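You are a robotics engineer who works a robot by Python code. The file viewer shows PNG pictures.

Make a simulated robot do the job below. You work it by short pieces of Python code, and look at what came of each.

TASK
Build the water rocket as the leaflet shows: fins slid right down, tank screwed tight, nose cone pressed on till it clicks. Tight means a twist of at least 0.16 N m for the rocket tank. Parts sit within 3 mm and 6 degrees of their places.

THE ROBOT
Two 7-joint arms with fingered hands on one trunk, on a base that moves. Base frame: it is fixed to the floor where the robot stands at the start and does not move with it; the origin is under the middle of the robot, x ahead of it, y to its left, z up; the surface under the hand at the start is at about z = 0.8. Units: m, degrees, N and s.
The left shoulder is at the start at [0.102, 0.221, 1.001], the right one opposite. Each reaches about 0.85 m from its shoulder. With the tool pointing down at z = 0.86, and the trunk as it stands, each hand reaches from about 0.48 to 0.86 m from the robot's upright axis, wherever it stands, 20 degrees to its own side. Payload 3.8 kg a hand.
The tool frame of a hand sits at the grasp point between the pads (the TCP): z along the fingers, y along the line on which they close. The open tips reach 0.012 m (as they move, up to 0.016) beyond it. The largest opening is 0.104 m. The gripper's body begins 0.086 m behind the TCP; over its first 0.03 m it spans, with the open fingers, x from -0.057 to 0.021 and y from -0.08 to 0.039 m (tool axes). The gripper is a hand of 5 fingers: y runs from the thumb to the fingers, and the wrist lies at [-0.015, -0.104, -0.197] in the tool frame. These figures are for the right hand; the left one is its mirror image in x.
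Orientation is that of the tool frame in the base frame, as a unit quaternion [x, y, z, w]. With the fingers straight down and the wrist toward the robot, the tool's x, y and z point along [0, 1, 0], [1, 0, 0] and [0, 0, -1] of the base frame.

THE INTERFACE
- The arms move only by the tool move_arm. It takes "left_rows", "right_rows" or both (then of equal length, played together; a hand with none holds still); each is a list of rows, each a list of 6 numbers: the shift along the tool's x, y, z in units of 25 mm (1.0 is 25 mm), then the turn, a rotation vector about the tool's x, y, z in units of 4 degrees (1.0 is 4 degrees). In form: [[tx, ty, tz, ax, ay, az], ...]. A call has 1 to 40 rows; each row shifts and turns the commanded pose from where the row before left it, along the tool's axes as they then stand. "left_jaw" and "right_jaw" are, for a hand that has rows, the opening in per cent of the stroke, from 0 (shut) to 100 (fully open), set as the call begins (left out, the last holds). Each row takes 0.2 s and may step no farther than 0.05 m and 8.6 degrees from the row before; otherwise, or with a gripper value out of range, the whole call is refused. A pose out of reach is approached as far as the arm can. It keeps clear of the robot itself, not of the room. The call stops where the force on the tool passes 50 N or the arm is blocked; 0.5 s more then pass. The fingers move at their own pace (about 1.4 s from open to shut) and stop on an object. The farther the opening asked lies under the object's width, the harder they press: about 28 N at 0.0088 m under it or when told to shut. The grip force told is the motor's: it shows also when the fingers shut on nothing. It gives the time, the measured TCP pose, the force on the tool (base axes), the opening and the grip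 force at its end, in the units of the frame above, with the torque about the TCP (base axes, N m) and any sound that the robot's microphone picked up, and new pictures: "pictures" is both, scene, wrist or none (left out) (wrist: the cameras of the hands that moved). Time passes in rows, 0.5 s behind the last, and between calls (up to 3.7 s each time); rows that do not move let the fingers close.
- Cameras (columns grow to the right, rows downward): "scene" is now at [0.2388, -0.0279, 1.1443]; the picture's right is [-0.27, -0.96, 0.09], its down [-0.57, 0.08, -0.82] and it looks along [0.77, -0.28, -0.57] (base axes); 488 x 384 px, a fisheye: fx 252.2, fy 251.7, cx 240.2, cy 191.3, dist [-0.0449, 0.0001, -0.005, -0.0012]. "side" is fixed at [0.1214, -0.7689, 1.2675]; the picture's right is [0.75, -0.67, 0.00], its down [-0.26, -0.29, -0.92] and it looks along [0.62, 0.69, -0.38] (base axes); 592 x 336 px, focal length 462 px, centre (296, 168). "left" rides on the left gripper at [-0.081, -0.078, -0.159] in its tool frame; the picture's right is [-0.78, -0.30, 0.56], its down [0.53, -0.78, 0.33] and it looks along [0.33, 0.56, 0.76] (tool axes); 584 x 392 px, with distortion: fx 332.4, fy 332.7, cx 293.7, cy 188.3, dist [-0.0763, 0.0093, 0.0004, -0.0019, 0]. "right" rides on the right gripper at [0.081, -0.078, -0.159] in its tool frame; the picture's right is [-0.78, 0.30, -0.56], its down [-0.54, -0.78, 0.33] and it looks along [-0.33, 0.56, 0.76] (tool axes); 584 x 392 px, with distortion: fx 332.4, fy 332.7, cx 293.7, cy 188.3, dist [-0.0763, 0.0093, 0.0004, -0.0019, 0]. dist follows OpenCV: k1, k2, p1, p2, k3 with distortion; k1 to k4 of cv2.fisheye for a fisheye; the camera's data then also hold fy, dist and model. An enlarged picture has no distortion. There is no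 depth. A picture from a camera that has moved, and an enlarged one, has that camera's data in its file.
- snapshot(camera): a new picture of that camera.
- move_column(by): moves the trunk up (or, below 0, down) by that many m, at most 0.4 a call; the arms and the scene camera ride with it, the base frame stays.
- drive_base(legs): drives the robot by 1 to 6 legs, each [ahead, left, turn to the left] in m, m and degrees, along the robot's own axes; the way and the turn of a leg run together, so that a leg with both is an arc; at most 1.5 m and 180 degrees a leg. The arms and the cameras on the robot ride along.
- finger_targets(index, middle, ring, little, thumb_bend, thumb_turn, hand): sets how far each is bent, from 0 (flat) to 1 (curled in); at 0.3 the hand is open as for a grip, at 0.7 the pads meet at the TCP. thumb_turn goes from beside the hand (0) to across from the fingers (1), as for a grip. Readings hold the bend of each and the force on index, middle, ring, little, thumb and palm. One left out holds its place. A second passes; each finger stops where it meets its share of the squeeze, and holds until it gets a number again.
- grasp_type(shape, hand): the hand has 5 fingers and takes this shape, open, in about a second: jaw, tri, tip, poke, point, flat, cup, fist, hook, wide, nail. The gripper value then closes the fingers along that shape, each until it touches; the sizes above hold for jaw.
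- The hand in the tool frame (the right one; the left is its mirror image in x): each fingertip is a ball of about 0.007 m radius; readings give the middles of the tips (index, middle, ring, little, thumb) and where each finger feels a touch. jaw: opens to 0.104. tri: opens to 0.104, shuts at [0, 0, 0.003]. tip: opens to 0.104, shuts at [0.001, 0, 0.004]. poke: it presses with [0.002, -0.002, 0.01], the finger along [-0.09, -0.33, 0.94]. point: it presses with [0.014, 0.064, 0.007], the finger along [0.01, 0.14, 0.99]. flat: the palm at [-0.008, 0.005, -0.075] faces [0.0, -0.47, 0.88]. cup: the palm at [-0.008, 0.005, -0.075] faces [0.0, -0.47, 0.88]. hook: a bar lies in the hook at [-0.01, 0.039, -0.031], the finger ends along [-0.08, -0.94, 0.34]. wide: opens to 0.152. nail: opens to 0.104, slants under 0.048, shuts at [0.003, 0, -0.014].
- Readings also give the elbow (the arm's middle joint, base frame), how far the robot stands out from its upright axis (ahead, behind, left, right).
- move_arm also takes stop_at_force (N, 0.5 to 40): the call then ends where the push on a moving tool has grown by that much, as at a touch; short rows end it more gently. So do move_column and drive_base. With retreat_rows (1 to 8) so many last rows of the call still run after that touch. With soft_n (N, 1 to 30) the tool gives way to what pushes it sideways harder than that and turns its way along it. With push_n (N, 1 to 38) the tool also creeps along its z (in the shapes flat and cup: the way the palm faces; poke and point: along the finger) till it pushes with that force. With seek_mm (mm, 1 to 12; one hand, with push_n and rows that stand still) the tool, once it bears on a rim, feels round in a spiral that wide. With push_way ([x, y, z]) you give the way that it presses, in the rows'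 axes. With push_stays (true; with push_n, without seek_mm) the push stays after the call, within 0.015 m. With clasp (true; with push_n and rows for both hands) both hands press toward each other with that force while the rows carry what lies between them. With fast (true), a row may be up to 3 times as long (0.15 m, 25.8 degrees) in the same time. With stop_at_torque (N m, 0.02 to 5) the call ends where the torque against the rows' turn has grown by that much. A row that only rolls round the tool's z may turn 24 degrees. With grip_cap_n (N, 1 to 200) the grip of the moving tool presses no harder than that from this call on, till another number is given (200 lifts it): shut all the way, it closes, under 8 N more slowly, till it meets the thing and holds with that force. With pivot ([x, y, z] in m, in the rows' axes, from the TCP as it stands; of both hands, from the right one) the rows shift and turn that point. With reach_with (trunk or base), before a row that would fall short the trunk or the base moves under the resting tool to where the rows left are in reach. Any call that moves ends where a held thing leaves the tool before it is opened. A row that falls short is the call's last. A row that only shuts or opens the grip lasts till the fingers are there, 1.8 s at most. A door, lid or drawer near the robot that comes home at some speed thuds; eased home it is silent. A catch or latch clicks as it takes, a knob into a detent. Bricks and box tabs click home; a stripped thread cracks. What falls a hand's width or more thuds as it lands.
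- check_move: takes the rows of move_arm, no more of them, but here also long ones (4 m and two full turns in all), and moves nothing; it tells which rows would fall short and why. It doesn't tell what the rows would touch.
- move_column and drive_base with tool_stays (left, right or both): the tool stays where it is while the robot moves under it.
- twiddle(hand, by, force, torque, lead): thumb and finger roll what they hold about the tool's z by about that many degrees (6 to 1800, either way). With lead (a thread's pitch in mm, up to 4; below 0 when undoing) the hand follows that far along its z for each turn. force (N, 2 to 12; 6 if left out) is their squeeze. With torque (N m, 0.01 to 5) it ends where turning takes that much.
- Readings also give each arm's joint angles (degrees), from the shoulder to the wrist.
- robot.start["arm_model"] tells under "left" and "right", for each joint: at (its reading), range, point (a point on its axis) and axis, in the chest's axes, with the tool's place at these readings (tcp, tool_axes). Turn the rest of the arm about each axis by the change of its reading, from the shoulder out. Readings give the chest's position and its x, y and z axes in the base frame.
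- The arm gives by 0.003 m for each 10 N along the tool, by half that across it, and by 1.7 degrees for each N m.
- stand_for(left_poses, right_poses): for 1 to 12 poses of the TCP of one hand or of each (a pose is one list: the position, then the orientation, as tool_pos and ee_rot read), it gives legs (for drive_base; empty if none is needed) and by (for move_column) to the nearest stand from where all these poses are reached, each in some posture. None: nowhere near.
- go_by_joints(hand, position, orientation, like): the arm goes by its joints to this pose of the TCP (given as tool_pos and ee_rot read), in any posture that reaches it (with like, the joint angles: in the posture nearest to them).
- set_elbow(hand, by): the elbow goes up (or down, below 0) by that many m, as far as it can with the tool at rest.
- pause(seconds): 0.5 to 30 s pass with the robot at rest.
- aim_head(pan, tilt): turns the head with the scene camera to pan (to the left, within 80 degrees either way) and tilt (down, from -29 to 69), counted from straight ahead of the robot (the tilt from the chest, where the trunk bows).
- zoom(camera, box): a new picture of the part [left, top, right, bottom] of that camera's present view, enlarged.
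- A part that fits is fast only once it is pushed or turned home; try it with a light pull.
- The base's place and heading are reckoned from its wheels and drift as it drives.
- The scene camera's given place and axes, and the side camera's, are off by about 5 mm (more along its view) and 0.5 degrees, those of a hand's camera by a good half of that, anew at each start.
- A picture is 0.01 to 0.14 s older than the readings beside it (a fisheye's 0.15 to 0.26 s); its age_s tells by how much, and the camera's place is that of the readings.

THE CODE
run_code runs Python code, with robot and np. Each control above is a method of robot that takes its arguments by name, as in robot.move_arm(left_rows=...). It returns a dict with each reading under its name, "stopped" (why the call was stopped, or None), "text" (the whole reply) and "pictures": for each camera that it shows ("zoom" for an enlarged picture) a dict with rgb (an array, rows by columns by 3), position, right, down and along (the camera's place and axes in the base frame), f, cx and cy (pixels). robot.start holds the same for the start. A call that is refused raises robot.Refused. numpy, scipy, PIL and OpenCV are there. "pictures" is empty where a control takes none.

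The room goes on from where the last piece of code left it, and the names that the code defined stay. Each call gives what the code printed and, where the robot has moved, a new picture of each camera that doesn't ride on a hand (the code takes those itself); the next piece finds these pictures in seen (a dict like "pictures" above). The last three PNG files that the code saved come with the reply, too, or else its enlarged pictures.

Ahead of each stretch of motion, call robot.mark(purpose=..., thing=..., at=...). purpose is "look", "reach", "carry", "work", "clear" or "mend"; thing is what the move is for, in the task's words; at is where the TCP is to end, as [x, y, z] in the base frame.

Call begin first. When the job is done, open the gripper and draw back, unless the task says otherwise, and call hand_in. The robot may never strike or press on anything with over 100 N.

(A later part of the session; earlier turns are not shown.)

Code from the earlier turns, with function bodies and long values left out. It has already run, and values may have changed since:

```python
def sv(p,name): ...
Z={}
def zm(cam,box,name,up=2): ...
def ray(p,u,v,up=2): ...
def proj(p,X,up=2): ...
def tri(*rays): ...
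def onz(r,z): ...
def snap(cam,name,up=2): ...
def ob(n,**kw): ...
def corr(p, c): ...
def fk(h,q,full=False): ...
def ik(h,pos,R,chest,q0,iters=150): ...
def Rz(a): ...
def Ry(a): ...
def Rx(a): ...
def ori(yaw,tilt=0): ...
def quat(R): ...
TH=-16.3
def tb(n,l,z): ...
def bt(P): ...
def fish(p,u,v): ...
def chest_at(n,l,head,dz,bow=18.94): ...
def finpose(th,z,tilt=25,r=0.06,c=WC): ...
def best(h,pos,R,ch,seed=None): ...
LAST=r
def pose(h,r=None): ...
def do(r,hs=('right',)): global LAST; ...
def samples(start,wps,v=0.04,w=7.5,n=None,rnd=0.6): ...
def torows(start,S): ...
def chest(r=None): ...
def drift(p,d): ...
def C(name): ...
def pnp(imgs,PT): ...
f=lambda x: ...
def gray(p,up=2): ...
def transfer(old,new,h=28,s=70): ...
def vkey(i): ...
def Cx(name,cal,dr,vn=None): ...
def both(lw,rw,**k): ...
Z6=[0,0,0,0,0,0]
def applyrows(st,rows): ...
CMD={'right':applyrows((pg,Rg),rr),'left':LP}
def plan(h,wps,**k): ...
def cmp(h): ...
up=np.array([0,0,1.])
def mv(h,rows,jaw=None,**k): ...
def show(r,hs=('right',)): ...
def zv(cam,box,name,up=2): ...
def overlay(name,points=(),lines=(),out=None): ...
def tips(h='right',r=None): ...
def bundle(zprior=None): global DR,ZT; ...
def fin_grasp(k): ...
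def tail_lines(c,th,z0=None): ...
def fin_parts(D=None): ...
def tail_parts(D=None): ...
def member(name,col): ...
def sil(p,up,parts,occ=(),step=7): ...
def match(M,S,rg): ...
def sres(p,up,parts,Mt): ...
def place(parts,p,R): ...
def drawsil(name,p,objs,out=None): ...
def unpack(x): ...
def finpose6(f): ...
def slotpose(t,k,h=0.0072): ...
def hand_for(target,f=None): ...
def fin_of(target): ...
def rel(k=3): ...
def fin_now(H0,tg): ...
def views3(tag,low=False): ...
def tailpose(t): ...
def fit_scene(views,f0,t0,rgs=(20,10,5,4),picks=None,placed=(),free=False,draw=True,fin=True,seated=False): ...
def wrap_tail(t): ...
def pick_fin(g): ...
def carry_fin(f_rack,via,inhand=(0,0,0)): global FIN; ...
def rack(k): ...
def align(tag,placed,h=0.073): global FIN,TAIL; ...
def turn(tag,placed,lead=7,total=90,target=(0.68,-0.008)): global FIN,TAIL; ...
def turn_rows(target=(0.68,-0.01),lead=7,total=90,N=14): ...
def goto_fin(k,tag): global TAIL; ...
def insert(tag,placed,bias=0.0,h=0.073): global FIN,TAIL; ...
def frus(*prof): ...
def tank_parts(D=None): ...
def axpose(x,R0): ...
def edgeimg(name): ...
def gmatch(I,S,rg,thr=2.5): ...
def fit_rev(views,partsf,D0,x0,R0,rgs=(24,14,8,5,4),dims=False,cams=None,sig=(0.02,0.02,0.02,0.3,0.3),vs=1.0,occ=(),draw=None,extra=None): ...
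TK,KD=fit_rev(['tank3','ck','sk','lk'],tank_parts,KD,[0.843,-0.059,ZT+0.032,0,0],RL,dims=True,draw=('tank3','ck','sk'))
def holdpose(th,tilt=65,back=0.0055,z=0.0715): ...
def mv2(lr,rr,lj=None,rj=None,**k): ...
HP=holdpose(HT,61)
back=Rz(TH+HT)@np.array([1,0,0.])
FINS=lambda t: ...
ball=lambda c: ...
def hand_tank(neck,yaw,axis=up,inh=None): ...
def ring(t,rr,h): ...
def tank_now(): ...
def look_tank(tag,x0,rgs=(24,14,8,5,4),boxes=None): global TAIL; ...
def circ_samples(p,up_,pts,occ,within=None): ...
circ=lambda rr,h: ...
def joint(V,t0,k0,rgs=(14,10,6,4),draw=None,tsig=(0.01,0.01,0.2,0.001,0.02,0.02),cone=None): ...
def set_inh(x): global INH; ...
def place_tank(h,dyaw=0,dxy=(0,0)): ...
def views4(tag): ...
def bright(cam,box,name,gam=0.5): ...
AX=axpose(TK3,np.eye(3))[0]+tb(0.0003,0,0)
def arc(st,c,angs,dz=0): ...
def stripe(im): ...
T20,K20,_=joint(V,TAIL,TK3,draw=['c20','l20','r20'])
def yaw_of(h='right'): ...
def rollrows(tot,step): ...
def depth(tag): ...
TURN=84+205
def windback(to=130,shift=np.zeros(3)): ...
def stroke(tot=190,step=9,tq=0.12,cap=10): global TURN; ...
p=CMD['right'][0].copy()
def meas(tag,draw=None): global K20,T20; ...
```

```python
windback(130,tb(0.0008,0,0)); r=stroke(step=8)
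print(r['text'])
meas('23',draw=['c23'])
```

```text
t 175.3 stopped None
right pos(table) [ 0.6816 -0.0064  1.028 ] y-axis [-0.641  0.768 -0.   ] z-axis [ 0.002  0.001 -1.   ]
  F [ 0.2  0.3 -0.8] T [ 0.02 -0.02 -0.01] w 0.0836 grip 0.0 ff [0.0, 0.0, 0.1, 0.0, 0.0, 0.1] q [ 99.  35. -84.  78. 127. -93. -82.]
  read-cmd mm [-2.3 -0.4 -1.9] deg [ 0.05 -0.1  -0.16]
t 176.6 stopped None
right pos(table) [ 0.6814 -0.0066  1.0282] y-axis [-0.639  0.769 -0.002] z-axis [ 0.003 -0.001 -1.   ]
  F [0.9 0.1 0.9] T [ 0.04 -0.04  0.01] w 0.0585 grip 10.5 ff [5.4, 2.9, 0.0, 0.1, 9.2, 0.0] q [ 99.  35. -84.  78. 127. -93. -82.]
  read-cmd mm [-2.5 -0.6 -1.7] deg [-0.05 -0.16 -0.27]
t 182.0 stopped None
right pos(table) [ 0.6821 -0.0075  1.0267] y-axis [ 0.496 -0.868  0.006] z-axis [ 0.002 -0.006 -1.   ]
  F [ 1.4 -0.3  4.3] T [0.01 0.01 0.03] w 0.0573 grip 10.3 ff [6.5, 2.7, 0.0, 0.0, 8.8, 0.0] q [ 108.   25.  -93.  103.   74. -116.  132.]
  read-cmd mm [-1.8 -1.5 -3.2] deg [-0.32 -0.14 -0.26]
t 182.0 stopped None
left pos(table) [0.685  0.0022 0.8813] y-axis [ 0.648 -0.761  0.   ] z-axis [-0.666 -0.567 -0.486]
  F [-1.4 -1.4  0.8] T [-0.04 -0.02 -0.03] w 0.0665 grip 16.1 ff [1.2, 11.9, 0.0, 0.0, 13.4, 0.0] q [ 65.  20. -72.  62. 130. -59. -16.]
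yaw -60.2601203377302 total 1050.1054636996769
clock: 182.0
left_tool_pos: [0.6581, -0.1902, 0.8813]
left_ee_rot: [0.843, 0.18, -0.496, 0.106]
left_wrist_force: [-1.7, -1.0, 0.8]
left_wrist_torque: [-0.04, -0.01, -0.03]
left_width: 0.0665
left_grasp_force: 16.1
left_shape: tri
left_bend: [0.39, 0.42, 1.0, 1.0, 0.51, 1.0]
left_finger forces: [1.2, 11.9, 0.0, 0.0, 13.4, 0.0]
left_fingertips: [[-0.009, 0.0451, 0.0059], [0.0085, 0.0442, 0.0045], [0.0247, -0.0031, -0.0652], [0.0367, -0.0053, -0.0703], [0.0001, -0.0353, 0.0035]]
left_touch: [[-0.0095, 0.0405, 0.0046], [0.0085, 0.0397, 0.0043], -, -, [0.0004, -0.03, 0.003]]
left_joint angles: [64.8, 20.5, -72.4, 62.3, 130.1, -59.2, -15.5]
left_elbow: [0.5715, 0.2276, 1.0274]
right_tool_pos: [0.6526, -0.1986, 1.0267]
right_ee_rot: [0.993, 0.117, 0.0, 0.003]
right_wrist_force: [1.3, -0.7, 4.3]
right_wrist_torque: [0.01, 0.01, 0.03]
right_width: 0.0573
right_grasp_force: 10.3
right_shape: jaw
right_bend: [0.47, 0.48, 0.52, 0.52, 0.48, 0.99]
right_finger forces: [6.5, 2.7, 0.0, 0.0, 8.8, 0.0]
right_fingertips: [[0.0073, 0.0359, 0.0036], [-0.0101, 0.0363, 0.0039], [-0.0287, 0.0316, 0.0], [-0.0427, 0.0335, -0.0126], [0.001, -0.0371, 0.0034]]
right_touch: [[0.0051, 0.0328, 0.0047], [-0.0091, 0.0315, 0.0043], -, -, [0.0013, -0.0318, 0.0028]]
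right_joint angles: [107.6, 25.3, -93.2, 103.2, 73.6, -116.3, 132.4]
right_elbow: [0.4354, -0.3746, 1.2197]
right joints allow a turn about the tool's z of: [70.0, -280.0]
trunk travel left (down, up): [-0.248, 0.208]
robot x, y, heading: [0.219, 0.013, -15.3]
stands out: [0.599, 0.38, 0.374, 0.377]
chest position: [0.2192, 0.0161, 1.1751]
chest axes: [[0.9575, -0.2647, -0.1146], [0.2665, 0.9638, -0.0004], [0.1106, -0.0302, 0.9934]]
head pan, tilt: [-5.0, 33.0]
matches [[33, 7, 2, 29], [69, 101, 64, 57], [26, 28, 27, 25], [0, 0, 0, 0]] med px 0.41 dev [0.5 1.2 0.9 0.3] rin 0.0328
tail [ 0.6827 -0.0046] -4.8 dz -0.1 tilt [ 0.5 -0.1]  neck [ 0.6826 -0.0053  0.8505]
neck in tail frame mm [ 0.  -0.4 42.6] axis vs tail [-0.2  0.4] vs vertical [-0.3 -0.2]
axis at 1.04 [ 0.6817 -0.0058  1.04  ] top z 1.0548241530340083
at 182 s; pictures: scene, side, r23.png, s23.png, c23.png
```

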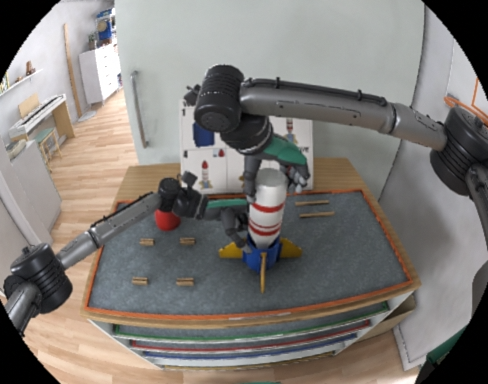

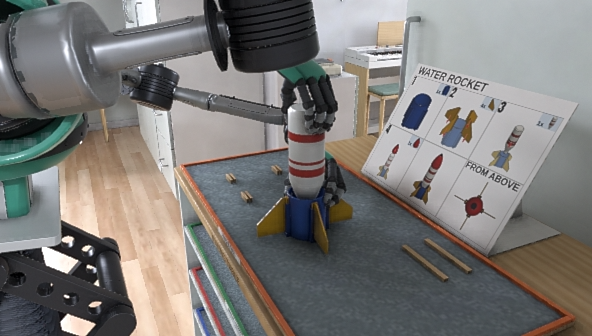

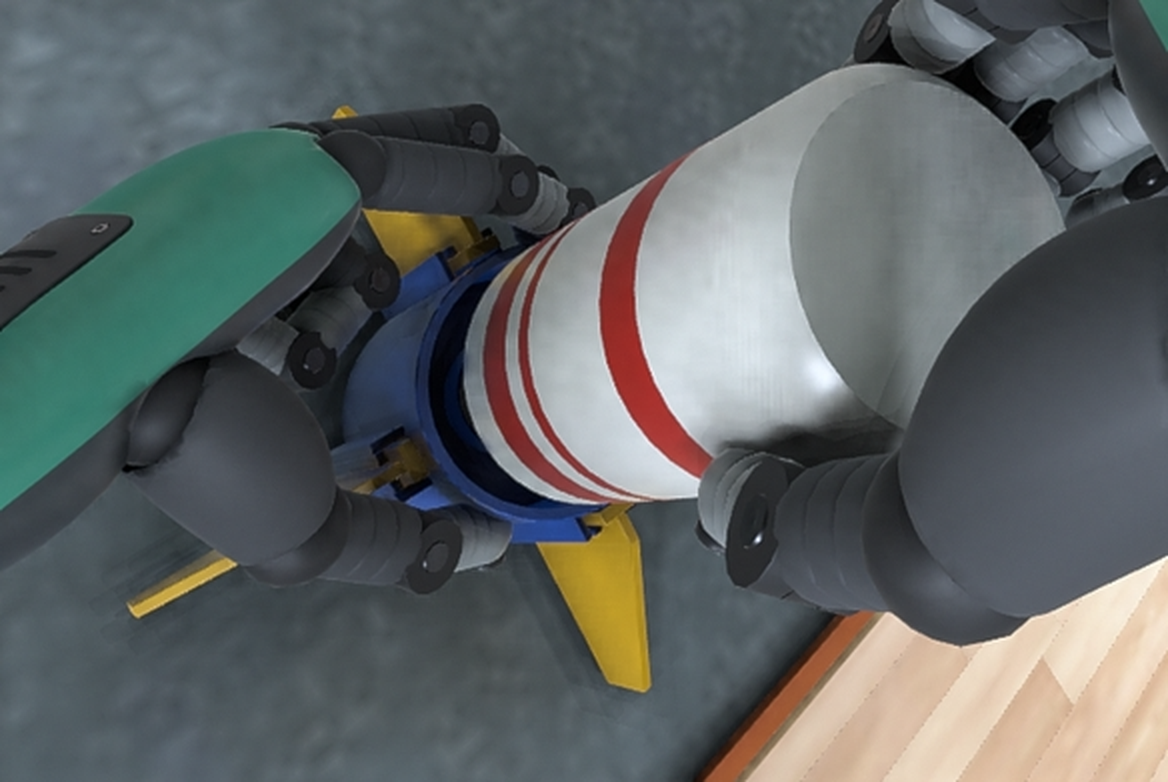

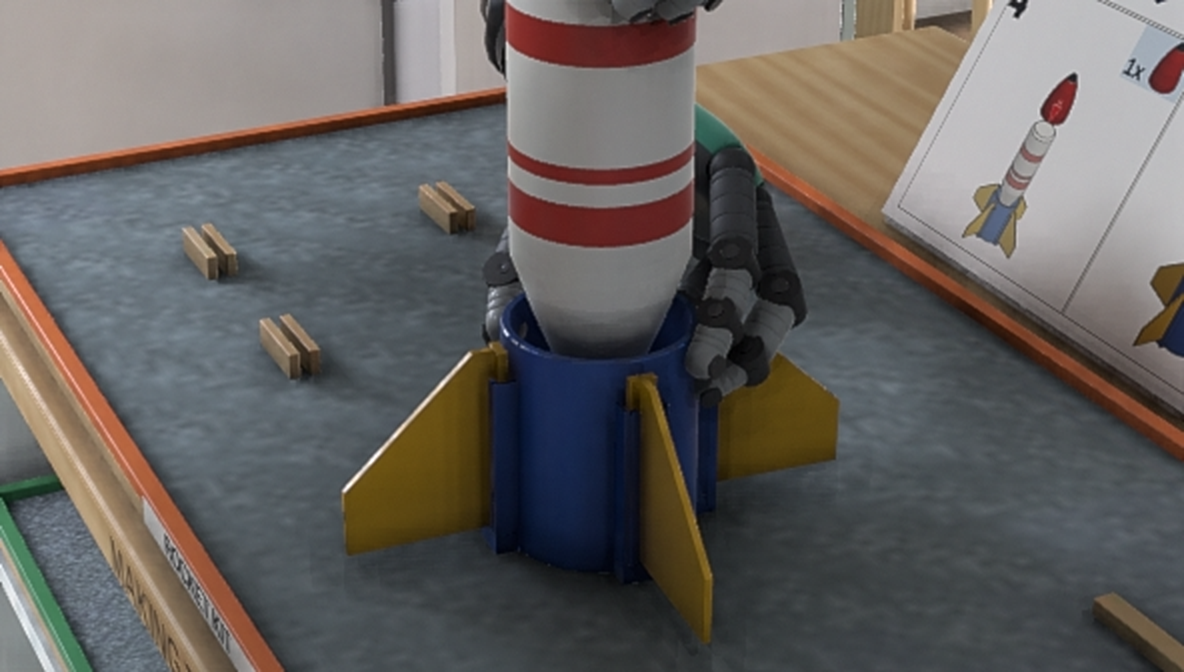

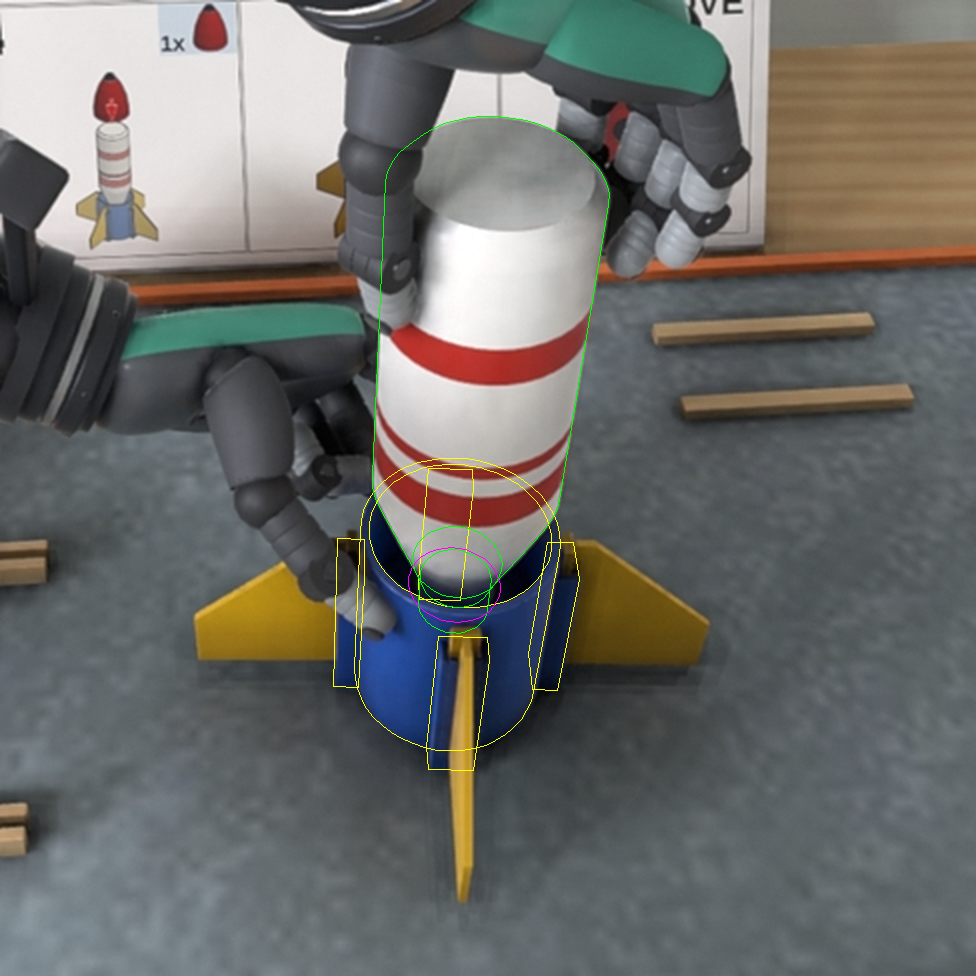

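```python
windback(130,up*0.003); r=stroke(step=6.5)
print([l for l in r['text'].split('\n') if 'stop' in l or 'sound' in l or 'torque' in l])
meas('24',draw=['c24'])
```

```text
t 186.6 stopped None
right pos(table) [ 0.6809 -0.0063  1.0293] y-axis [-0.645  0.764 -0.004] z-axis [ 0.004 -0.003 -1.   ]
  F [0.3 0.5 0.3] T [0.01 0.01 0.  ] w 0.0851 grip 0.1 ff [0.0, 0.1, 0.0, 0.1, 0.0, 0.0] q [ 98.  35. -83.  79. 127. -94. -82.]
  read-cmd mm [-2.9 -0.4 -0.4] deg [-0.15 -0.21  0.2 ]
t 187.7 stopped None
right pos(table) [ 0.6815 -0.0063  1.0288] y-axis [-0.642  0.767 -0.004] z-axis [ 0.002 -0.004 -1.   ]
  F [ 0.4 -1.   0.2] T [-0.03 -0.03 -0.04] w 0.0587 grip 10.2 ff [3.2, 1.9, 0.0, 0.0, 5.8, 0.1] q [ 98.  35. -83.  79. 127. -94. -82.]
  read-cmd mm [-2.4 -0.3 -0.9] deg [-0.2  -0.11 -0.05]
t 189.2 stopped stopped in row 5 (right hand): the torque grew by the amount asked; the commanded pose is now the measured one
right pos(table) [ 0.6807 -0.0046  1.028 ] y-axis [-0.332  0.943 -0.004] z-axis [-0.004 -0.006 -1.   ]
  F [0.3 0.7 1.2] T [-0.   -0.02  0.08] w 0.0564 grip 9.7 ff [5.7, 4.1, 0.4, 0.1, 9.1, 0.1] q [ 98.  42. -82.  88. 123. -81. -62.]
  read-cmd mm [-3.2  1.3 -1.7] deg [-0.32  0.26 -0.09]
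t 189.2 stopped stopped in row 5 (right hand): the torque grew by the amount asked; the commanded pose is now the measured one
left pos(table) [0.6857 0.0026 0.8813] y-axis [ 0.646 -0.763 -0.005] z-axis [-0.668 -0.563 -0.487]
  F [-0.1 -0.3  0.2] T [-0.04  0.01 -0.07] w 0.0679 grip 16.3 ff [1.9, 12.1, 0.0, 0.1, 13.6, 0.0] q [ 65.  21. -72.  62. 130. -59. -15.]
yaw 109.39389118356841 total 1070.6650722683944
['left_wrist_torque: [-0.04, 0.02, -0.07]', 'right_wrist_torque: [-0.01, -0.02, 0.08]', 'stopped in row 5 (right hand): the torque grew by the amount asked; the commanded pose is now the measured one']
matches [[33, 5, 35, 29], [69, 110, 59, 51], [26, 28, 27, 28], [0, 0, 0, 0]] med px 0.45 dev [0.3 1.1 0.9 0.2] rin 0.0328
tail [ 0.6832 -0.0047] -4.5 dz 0.3 tilt [0.8 0.1]  neck [ 0.6834 -0.0056  0.8507]
neck in tail frame mm [ 0.1 -0.2 42.5] axis vs tail [-0.2  0.4] vs vertical [-0.  -0.4]
axis at 1.04 [ 0.6833 -0.007   1.04  ] top z 1.0551031059346938
at 189 s; pictures: scene, side, r24.png, s24.png, c24.png
```

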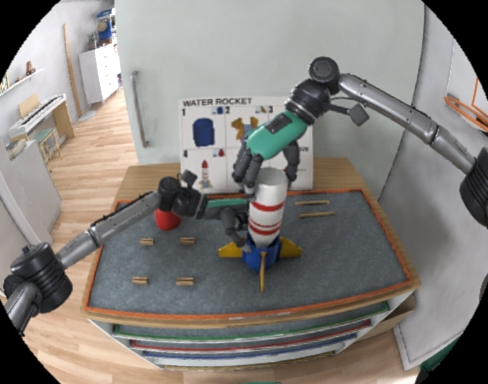

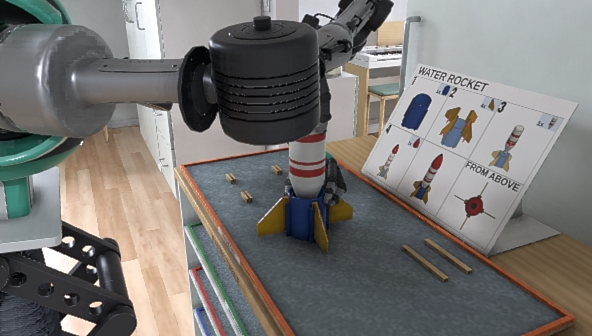

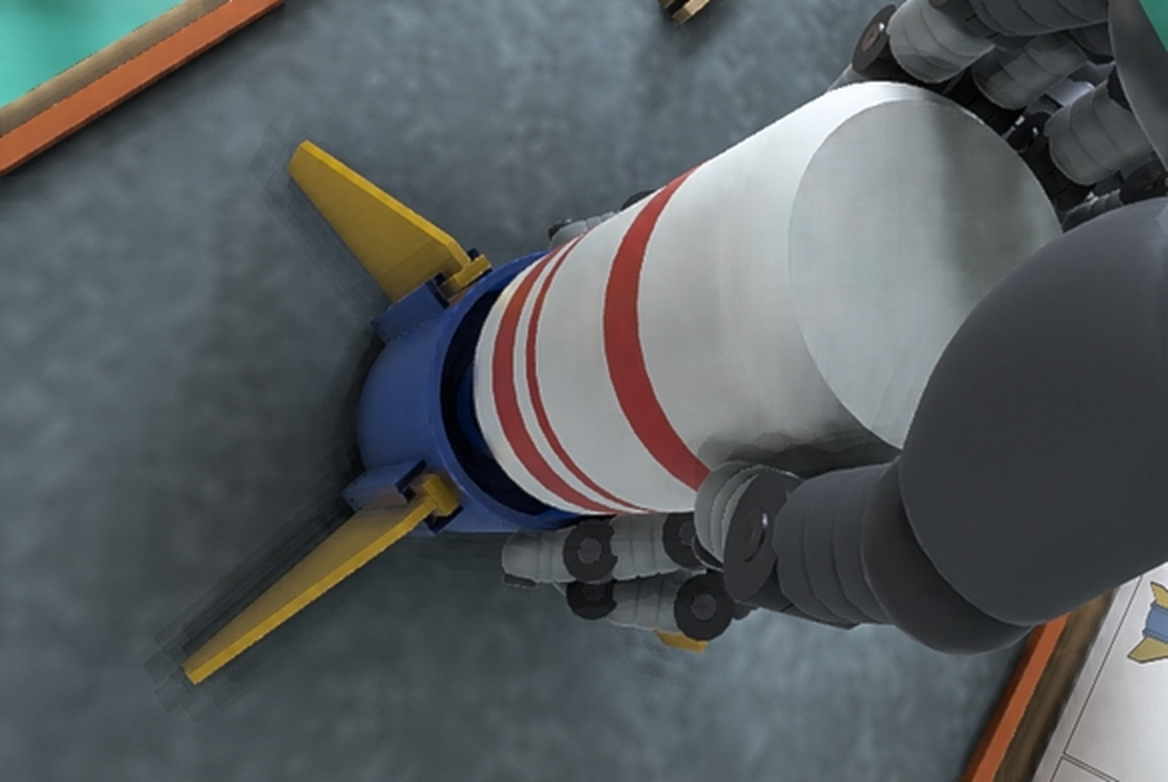

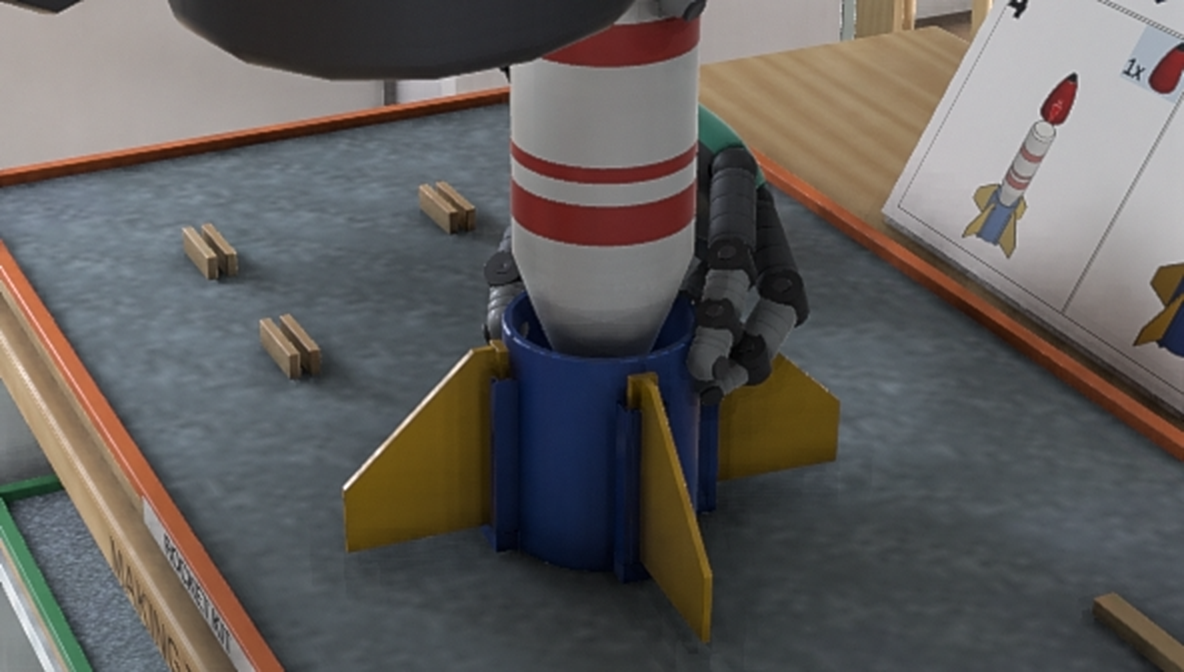

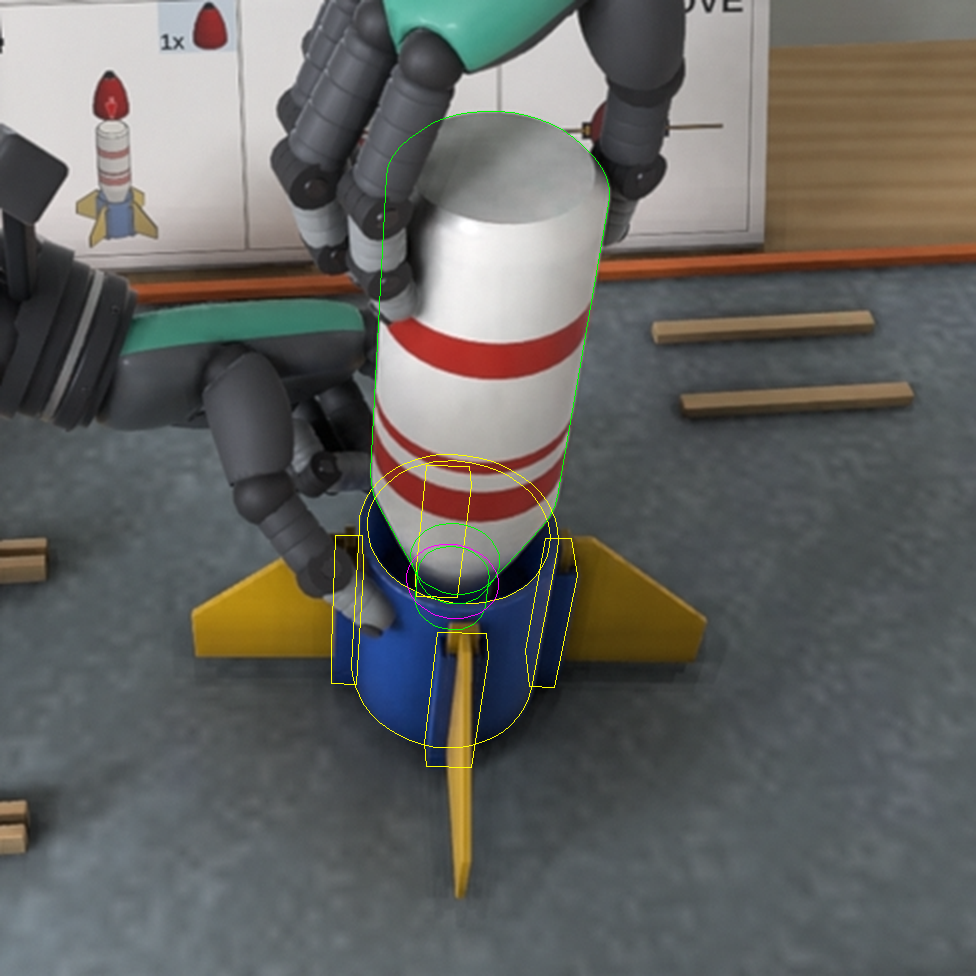

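```python
CMD['right']=pose('right'); y0=yaw_of()
robot.mark(purpose='work',thing='rocket tank',at=[float(x) for x in CMD['right'][0]])
r=mv('right',[[0,0,0,0,0,0.5]]*14,push_n=2,stop_at_torque=0.17); show(r,('left',)); print('turned',y0-yaw_of())
print([l for l in r['text'].split('\n') if 'stop' in l or 'sound' in l or 'torque' in l])
```

```text
t 191.3 stopped stopped in row 5 (right hand): the torque grew by the amount asked; the commanded pose is now the measured one
right pos(table) [ 0.6809 -0.0047  1.028 ] y-axis [-0.207  0.978 -0.   ] z-axis [-0.006 -0.001 -1.   ]
  F [-0.4  0.3  1.2] T [0.01 0.01 0.23] w 0.0563 grip 10.3 ff [5.9, 4.1, 0.5, 0.0, 8.8, 0.0] q [ 97.  45. -82.  92. 121. -76. -55.]
  read-cmd mm [ 0.2 -0.   0. ] deg [ 0.24  0.08 -0.05]
t 191.3 stopped stopped in row 5 (right hand): the torque grew by the amount asked; the commanded pose is now the measured one
left pos(table) [0.6867 0.002  0.8811] y-axis [ 0.64  -0.768 -0.006] z-axis [-0.673 -0.558 -0.485]
  F [ 0.8 -0.4 -0.1] T [ 0.06  0.06 -0.22] w 0.0679 grip 16.0 ff [1.8, 12.4, 0.1, 0.1, 12.9, 0.1] q [ 65.  20. -72.  61. 130. -60. -16.]
turned 7.45058963706434
['left_wrist_torque: [0.07, 0.04, -0.22]', 'right_wrist_torque: [0.01, 0.01, 0.23]', 'stopped in row 5 (right hand): the torque grew by the amount asked; the commanded pose is now the measured one']
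at 191 s; pictures: scene, side
```

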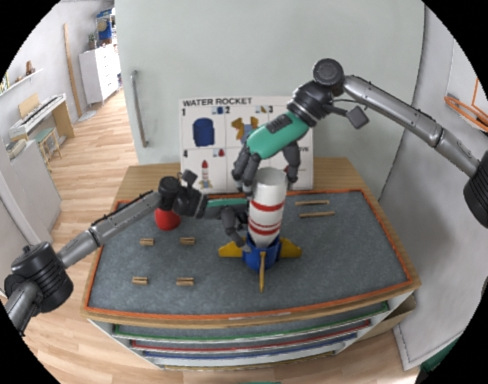

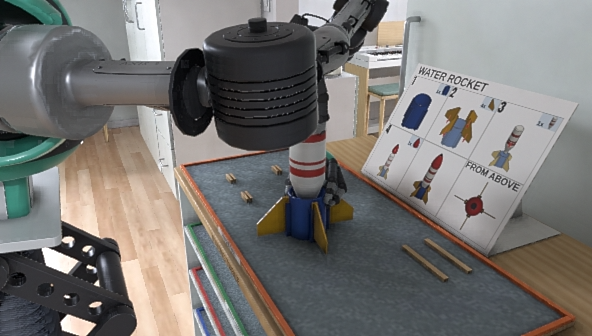

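```python
ch=chest(); SC=np.array(Z['s24']['position']); print('side',bt(SC),'scene',bt(np.array(Z['c24']['position'])))
def armpts(h,q,pos,R):
    T,Rt,P,A=fk(h,q,True); P=[ch[0]+ch[1]@p for p in P]+[pos-R[:,2]*0.06]
    return np.concatenate([np.linspace(P[i],P[i+1],6) for i in range(len(P)-1)])
def clear(pts,cam):
    d=9
    for z in np.linspace(0.81,1.16,8):
        t=np.r_[AX[:2],z]; u=(t-cam)/np.linalg.norm(t-cam); w=pts-cam; d=min(d,np.linalg.norm(w-np.outer(w@u,u),axis=1).min())
    return d
res=[]
for n in (0.5,0.56,0.62):
  for l in (-0.2,-0.28):
    for z in (0.92,0.98):
      for yw,tl in ((40,0),(70,-30),(70,-55),(40,-30),(100,-45)):
        p=tb(n,l,z); R=ori(TH+yw,tl); q,e,m=ik('right',p,R,ch,np.array(LAST['right_joint angles']),80)
        if e<1e-3: res.append((round(clear(armpts('right',q,p,R),SC),3),n,l,z,yw,tl,round(m),np.round(q).tolist()))
for a in sorted(res,reverse=True)[:14]: print(a)
CP=tb(0.822,0.232,ZT)
for yw in (-70,-50,-30,-10):
    o=[]
    for p in (CP+up*0.03,np.r_[AX[:2],1.07],np.r_[AX[:2],1.16]):
        q,e,m=ik('left',p,ori(TH+yw),ch,np.array(LAST['left_joint angles']),100); o.append((np.round(q).tolist(),round(e,4),round(m)))
    print(yw,o)
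print(list(Z.keys()))
```

```text
side [ 0.3323 -0.7039  1.2675] scene [0.3455 0.0707 1.313 ]
(np.float64(0.111), 0.5, -0.2, 0.92, 100, -45, 0, [98.0, 132.0, -115.0, 144.0, 123.0, -43.0, -130.0])
(np.float64(0.081), 0.5, -0.28, 0.92, 100, -45, 11, [108.0, 136.0, -115.0, 131.0, 127.0, -60.0, -136.0])
(np.float64(0.076), 0.5, -0.28, 0.92, 70, -30, 1, [85.0, 134.0, -100.0, 143.0, 114.0, -34.0, -92.0])
(np.float64(0.075), 0.5, -0.28, 0.98, 100, -45, 9, [112.0, 138.0, -105.0, 134.0, 128.0, -67.0, -127.0])
(np.float64(0.057), 0.56, -0.2, 0.98, 100, -45, 5, [103.0, 120.0, -103.0, 139.0, 124.0, -46.0, -114.0])
(np.float64(0.057), 0.56, -0.2, 0.92, 100, -45, 8, [97.0, 116.0, -112.0, 136.0, 125.0, -37.0, -125.0])
(np.float64(0.047), 0.56, -0.28, 0.92, 70, -55, 1, [53.0, 125.0, -90.0, 143.0, 83.0, 14.0, -76.0])
(np.float64(0.045), 0.5, -0.28, 0.92, 40, 0, 7, [81.0, 125.0, -91.0, 137.0, 109.0, -43.0, -39.0])
(np.float64(0.041), 0.5, -0.28, 0.98, 40, 0, 6, [94.0, 127.0, -87.0, 138.0, 111.0, -57.0, -34.0])
(np.float64(0.026), 0.56, -0.28, 0.92, 100, -45, 20, [111.0, 122.0, -117.0, 124.0, 128.0, -54.0, -133.0])
(np.float64(0.025), 0.56, -0.2, 0.98, 40, 0, 5, [83.0, 107.0, -77.0, 139.0, 98.0, -51.0, -9.0])
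(np.float64(0.023), 0.56, -0.2, 0.92, 40, 0, 6, [72.0, 106.0, -79.0, 138.0, 90.0, -40.0, -8.0])
(np.float64(0.022), 0.62, -0.2, 0.92, 70, -55, 0, [65.0, 104.0, -92.0, 144.0, -11.0, -21.0, 21.0])
(np.float64(0.022), 0.56, -0.28, 0.92, 70, -30, 8, [81.0, 120.0, -94.0, 136.0, 110.0, -31.0, -81.0])
-70 [([68.0, 29.0, -58.0, 56.0, 90.0, -67.0, -57.0], np.float64(0.0), 48), ([96.0, 22.0, -73.0, 92.0, 90.0, -69.0, -1.0], np.float64(0.0), 45), ([105.0, 18.0, -70.0, 84.0, 98.0, -76.0, -2.0], np.float64(0.0), 39)]
-50 [([67.0, 37.0, -65.0, 70.0, 82.0, -54.0, -27.0], np.float64(0.0), 60), ([101.0, 23.0, -79.0, 99.0, 79.0, -69.0, 27.0], np.float64(0.0), 45), ([110.0, 20.0, -75.0, 91.0, 89.0, -75.0, 24.0], np.float64(0.0), 40)]
-30 [([70.0, 40.0, -73.0, 80.0, 65.0, -49.0, 8.0], np.float64(0.0), 63), ([107.0, 21.0, -85.0, 101.0, 72.0, -74.0, 54.0], np.float64(0.0), 41), ([116.0, 18.0, -81.0, 94.0, 83.0, -78.0, 48.0], np.float64(0.0), 37)]
-10 [([72.0, 40.0, -77.0, 85.0, 48.0, -55.0, 41.0], np.float64(0.0), 59), ([114.0, 15.0, -91.0, 100.0, 71.0, -81.0, 76.0], np.float64(0.0), 34), ([123.0, 14.0, -87.0, 92.0, 82.0, -84.0, 70.0], np.float64(0.0), 31)]
['l2', 'l3', 'l2s', 'fins', 'tail', 'tank', 'fins_s', 'tail_s', 'tank_s', 't1', 't2', 'fB', 'R0', 'L0', 't3', 'tank3', 'fins3', 'S1', 'R1', 'L1', 'S2', 't4', 't5', 'fins5', 'fins6', 'tank4', 'tank5', 't7', 'fins7', 'tank7', 'fins8', 'R2', 't8', 'R3', 'L3', 'R4', 't9', 'R5', 'L5', 'r5a', 'r5b', 'l5', 'r6', 'l6', 's6', 'c6', 'r7', 's7', 'c7', 'r8', 's8', 'c8', 'r9', 's9', 'c9', 'r10', 's10', 'c10', 'r11', 's11', 'c11', 'r12', 'l12', 's12', 'r13', 's13', 'c13', 'r14', 's14', 'c14', 'r15', 's15', 'c15', 'r16', 's16', 'c16', 'r17', 'L17', 'r18', 's18', 'c18', 'r19', 's19', 'c19', 'r20', 's20', 'c20', 'r21', 'L21', 'r22', 's22', 'c22', 'r23', 's23',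 'c23', 'r24', 's24', 'c24', 'r25', 's25', 'c25', 'ck', 'sk', 'lk', 'L26', 'R26', 'c26', 'l26', 'r26', 'c27', 'L27', 'R27', 'c28', 'l28', 'r28', 'ck2', 'lk2', 'L29', 'R29', 'S29', 'c29', 'l29', 'r29', 's29', 'c30', 'l30', 'r30', 's30', 'c31', 'l31', 'r31', 's31', 'lb', 'cb', 'c32', 'l32', 'r32', 's32', 'l33', 's0', 'd0', 'l0', 'lp2', 'r1', 'l1', 'l20', 'lq0', 'lq1', 'lq2', 'c21', 'l21', 's21', 'l22', 'l23', 'l24']
at 191 s; pictures: none, as the robot has not moved
```

```python
def campix(h,pos,R,P):
    s=1 if h=='right' else -1
    c=pos+R@np.array([0.081*s,-0.078,-0.159]); rt=R@np.array([-0.78,0.30*s,-0.56*s]); dn=R@np.array([-0.54*s,-0.78,0.33]); al=R@np.array([-0.33*s,0.56,0.76])
    d=np.array(P)-c; return np.round([293.7+332*d@rt/(d@al),188+332*d@dn/(d@al)])
for (n,l,z,yw,pt,tl) in [(0.64,-0.22,1.06,80,25,0),(0.64,-0.22,1.04,80,35,0),(0.62,-0.22,1.04,60,35,0),(0.62,-0.22,1.04,50,35,0),(0.62,-0.22,1.04,50,35,-15),(0.62,-0.24,1.02,60,40,-15),(0.64,-0.22,1.06,55,30,0)]:
    p=tb(n,l,z); R=ori(TH+yw,tl)@Rx(-pt); q,e,m=ik('right',p,R,ch,np.array(LAST['right_joint angles']),100)
    print((n,l,z,yw,pt,tl),'z-axis',bt(R[:,2]),np.round(q),round(m),[campix('right',p,R,np.r_[AX[:2],zz]).tolist() for zz in (0.81,1.05,1.15)],round(clear(armpts('right',q,p,R),SC),3))
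print(bt(back),bt(HP) if np.shape(HP)==(3,) else HP)
snap('right','r25x')
```

```text
(0.64, -0.22, 1.06, 80, 25, 0) z-axis [ 0.0734  0.4162 -0.9063] [ 66.  87. -54.  98. 148. -74. -75.] 16 [[192.0, 236.0], [297.0, 118.0], [360.0, 46.0]] 0.018
(0.64, -0.22, 1.04, 80, 35, 0) z-axis [ 0.0996  0.5649 -0.8192] [ 57.  88. -54.  95. 160. -72. -88.] 4 [[178.0, 264.0], [287.0, 130.0], [345.0, 58.0]] 0.018
(0.62, -0.22, 1.04, 60, 35, 0) z-axis [ 0.2868  0.4967 -0.8192] [ 116.  106. -111.  115.  151.  -51.  -75.] 13 [[139.0, 244.0], [245.0, 99.0], [303.0, 20.0]] 0.009
(0.62, -0.22, 1.04, 50, 35, 0) z-axis [ 0.3687  0.4394 -0.8192] [ 119.  113. -112.  123.  141.  -42.  -64.] 21 [[107.0, 236.0], [215.0, 79.0], [274.0, -8.0]] 0.01
(0.62, -0.22, 1.04, 50, 35, -15) z-axis [ 0.5311  0.3031 -0.7912] [ 118.  117. -112.  129.  135.  -37.  -73.] 15 [[73.0, 194.0], [232.0, 64.0], [313.0, -2.0]] 0.003
(0.62, -0.24, 1.02, 60, 40, -15) z-axis [ 0.4931  0.4575 -0.7399] [ 128.  114. -124.  116.  150.  -52.  -94.] 14 [[101.0, 207.0], [254.0, 85.0], [325.0, 28.0]] 0.008
(0.64, -0.22, 1.06, 55, 30, 0) z-axis [ 0.2868  0.4096 -0.866 ] [108. 103. -99. 116. 143. -48. -62.] 21 [[114.0, 230.0], [214.0, 83.0], [274.0, -5.0]] 0.012
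Traceback (most recent call last):
  File "code92", line 8, in <module>
    print(bt(back),bt(HP) if np.shape(HP)==(3,) else HP)
                             ~~~~~~~~^^^^
ValueError: setting an array element with a sequence. The requested array has an inhomogeneous shape after 2 dimensions. The detected shape was (2, 3) + inhomogeneous part.
at 191 s; pictures: none, as the robot has not moved
```

```python
CMD['right']=pose('right')
print(bt(back))
PK=tb(0.64,-0.225,1.075); RK=ori(TH+74)@Rx(-25)
sr=CMD['right']; sl=CMD['left']
WL=[(sl[0]+back*0.025+up*0.055,sl[1],0.022),(sl[0]+back*0.075+up*0.085,ori(TH-50,48),0.03),(tb(0.800,0.200,0.965),ori(TH-50,10),0.03)]
WR=[(sr[0]+up*0.058,sr[1],0.022),(tb(0.665,-0.11,1.09),ori(TH+88)@Rx(-12),0.03),(PK,RK,0.03)]
NL=15
SL=[sl]*3+samples(sl,WL,n=NL); SR=[sr]*3+samples(sr,WR,n=NL)
lr=torows(sl,SL); rr=torows(sr,SR)
print(np.round(np.linalg.norm(np.array(lr)[:,3:],axis=1)*4,1),np.round(np.linalg.norm(np.array(lr)[:,:3],axis=1)*25))
# clearance of the open fingertips from the rocket's axis
TL=np.array([[-0.008,0.056,0.004],[0.011,0.056,0.004],[0,-0.054,0.002],[0.025,0.01,-0.03],[0.043,0.01,-0.035]])
for p,R in SL[2:12]:
    P=[bt(p+R@t-np.r_[AX[:2],ZT]) for t in TL]; print([(round(np.hypot(*a[:2])*1000),round(np.degrees(np.arctan2(a[1],a[0]))),round(a[2]*1000)) for a in P])
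TR=np.array([[0.006,0.056,0.003],[-0.028,0.056,0],[0,-0.056,0.002]])
for p,R in SR[2:14]:
    P=[bt(p+R@t-np.r_[AX[:2],1.055]) for t in TR]; print([(round(np.hypot(*a[:2])*1000),round(a[2]*1000)) for a in P])
print(robot.check_move(left_rows=lr,right_rows=rr)['text'])
```

```text
[0.7588 0.6513 0.    ]
[ 0.   0.   0.   0.   1.2  7.3 12.  12.5 12.5 12.5 12.5 12.5 12.3  7.7  5.5 11.3  9.9  5.4] [ 0.  0.  0. 17. 28. 18.  8.  7.  7.  7.  7.  7.  7. 14. 38. 49. 42. 23.]
[(53, -51, 78), (54, -41, 61), (57, 127, 72), (45, 31, 66), (58, 33, 52)]
[(54, -44, 93), (55, -34, 77), (58, 120, 87), (52, 32, 81), (65, 34, 68)]
[(56, -32, 118), (60, -23, 102), (61, 109, 112), (63, 34, 107), (77, 35, 94)]
[(59, -23, 133), (65, -14, 118), (65, 101, 128), (73, 35, 127), (88, 36, 116)]
[(62, -19, 136), (70, -9, 124), (69, 96, 132), (79, 35, 140), (96, 36, 132)]
[(65, -15, 137), (76, -4, 129), (72, 92, 135), (82, 35, 152), (101, 36, 148)]
[(68, -11, 139), (81, -1, 134), (76, 88, 138), (84, 36, 163), (103, 36, 163)]
[(72, -7, 141), (86, 2, 140), (81, 85, 142), (84, 36, 173), (102, 36, 177)]
[(77, -3, 142), (91, 5, 145), (85, 82, 145), (83, 36, 181), (100, 36, 189)]
[(82, 0, 144), (96, 7, 151), (90, 80, 149), (81, 35, 188), (96, 36, 199)]
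[(58, -30), (62, -27), (55, -29)]
[(58, -22), (62, -20), (55, -21)]
[(58, -9), (62, -6), (55, -8)]
[(57, 7), (62, 10), (55, 8)]
[(55, 22), (59, 25), (58, 23)]
[(43, 30), (45, 33), (72, 27)]
[(27, 34), (24, 37), (94, 26)]
[(22, 37), (13, 40), (116, 25)]
[(35, 40), (30, 43), (139, 23)]
[(55, 43), (52, 46), (161, 21)]
[(76, 43), (76, 46), (183, 16)]
[(98, 43), (99, 46), (204, 11)]
every row is in reach
left fingertips at the last pose, as now bent (base frame): [[0.837, -0.079, 0.958], [0.85, -0.071, 0.963], [0.836, -0.025, 1.034], [0.845, -0.02, 1.041], [0.812, -0.001, 0.963]]
right fingertips at the last pose, as now bent (base frame): [[0.562, -0.365, 1.086], [0.577, -0.374, 1.086], [0.587, -0.39, 1.087], [0.597, -0.4, 1.099], [0.532, -0.425, 1.056]]
at 191 s; pictures: scene, side
```

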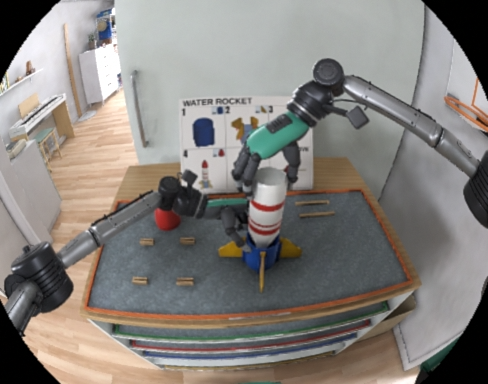

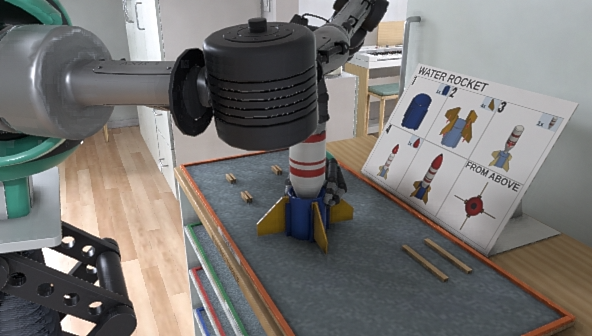

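```python
WL=[(sl[0]+back*0.025+up*0.055,sl[1],0.022),(sl[0]+back*0.075+up*0.088,ori(TH-50,-47),0.03),(tb(0.800,0.205,0.960),ori(TH-50,-6),0.03)]
NL=15
SL=[sl]*3+samples(sl,WL,n=NL); lr=torows(sl,SL)
a=np.linalg.norm(np.array(lr)[:,3:],axis=1)*4; print(np.round(a,1),np.round(np.linalg.norm(np.array(lr)[:,:3],axis=1)*25))
mind=9
for p,R in SL[2:]:
    P=[bt(p+R@t-np.r_[AX[:2],ZT]) for t in TL]; print([(round(np.hypot(*a[:2])*1000),round(np.degrees(np.arctan2(a[1],a[0]))),round(a[2]*1000)) for a in P])
    mind=min(mind,min(np.hypot(*a[:2]) for a in P))
c=robot.check_move(left_rows=lr,right_rows=rr)['text']; print(c)
if a.max()<8.6 and mind>0.044 and 'every row is in reach' in c:
    robot.mark(purpose='reach',thing='nose cone',at=[float(x) for x in WL[-1][0]])
    r=mv2(lr,rr,lj=92,rj=90)
    snap('left','L40'); snap('right','R40')
```

```text
[0.  0.  0.  0.  0.  0.  0.5 3.1 5.1 5.4 5.6 5.6 5.6 5.6 5.6 5.6 4.7 2.6] [ 0.  0.  0.  8. 14. 16. 17. 20. 22. 21. 21. 23. 23. 23. 23. 22. 19. 10.]
[(53, -51, 78), (54, -41, 61), (57, 127, 72), (45, 31, 66), (58, 33, 52)]
[(53, -48, 85), (54, -38, 68), (57, 123, 79), (48, 32, 73), (61, 34, 59)]
[(54, -42, 98), (56, -32, 81), (58, 118, 92), (54, 33, 85), (67, 34, 72)]
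[(55, -35, 113), (58, -26, 96), (60, 111, 107), (60, 34, 100), (73, 35, 87)]
[(58, -27, 127), (62, -19, 111), (63, 104, 121), (68, 34, 115), (82, 35, 102)]
[(64, -16, 141), (70, -9, 125), (71, 94, 135), (83, 35, 131), (97, 36, 119)]
[(76, -4, 152), (84, 1, 137), (83, 84, 147), (101, 36, 147), (116, 37, 136)]
[(88, 6, 161), (99, 10, 147), (100, 77, 156), (120, 38, 160), (136, 38, 150)]
[(101, 16, 162), (114, 19, 149), (121, 75, 158), (139, 42, 166), (156, 42, 158)]
[(115, 25, 160), (130, 27, 149), (144, 74, 157), (159, 46, 168), (176, 45, 162)]
[(132, 32, 158), (149, 33, 148), (166, 73, 156), (179, 49, 171), (197, 48, 166)]
[(151, 37, 156), (168, 38, 148), (189, 73, 154), (199, 51, 173), (217, 50, 170)]
[(170, 41, 154), (188, 41, 147), (212, 73, 153), (218, 53, 175), (237, 52, 174)]
[(191, 45, 152), (209, 44, 147), (235, 72, 152), (238, 55, 177), (256, 54, 178)]
[(208, 47, 150), (227, 46, 147), (254, 72, 151), (254, 56, 179), (272, 55, 181)]
[(218, 48, 149), (236, 47, 147), (264, 72, 150), (263, 57, 179), (281, 56, 182)]
every row is in reach
left fingertips at the last pose, as now bent (base frame): [[0.837, -0.074, 0.955], [0.851, -0.066, 0.956], [0.854, -0.013, 1.023], [0.865, -0.007, 1.027], [0.813, 0.003, 0.958]]
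right fingertips at the last pose, as now bent (base frame): [[0.562, -0.365, 1.086], [0.577, -0.374, 1.086], [0.587, -0.39, 1.087], [0.597, -0.4, 1.099], [0.532, -0.425, 1.056]]
t 196.4 stopped None
left pos(table) [0.8033 0.2051 0.9624] y-axis [ 0.636 -0.771 -0.005] z-axis [-0.083 -0.062 -0.995]
  F [-0.7  0.3  0.1] T [-0.01 -0.03 -0.03] w 0.097 grip 0.0 ff [0.0, 0.0, 0.0, 0.0, 0.0, 0.0] q [ 88.  41. -80.  77.  99. -60. -17.]
right pos(table) [ 0.6402 -0.2257  1.0752] y-axis [0.252 0.87  0.424] z-axis [ 0.121  0.406 -0.906]
  F [-0.6 -0.3  0.6] T [-0.03 -0.01 -0.02] w 0.0933 grip 0.0 ff [0.0, 0.1, 0.0, 0.1, 0.0, 0.0] q [ 86.  91. -73. 101. 148. -69. -71.]
  read-cmd mm [3.3 0.1 2.4] deg [ 0.27  0.11 -0.49]
  read-cmd mm [ 0.2 -0.7  0.2] deg [ 0.03 -0.17 -0.22]
at 196 s; pictures: scene, side, L40.png, R40.png
```

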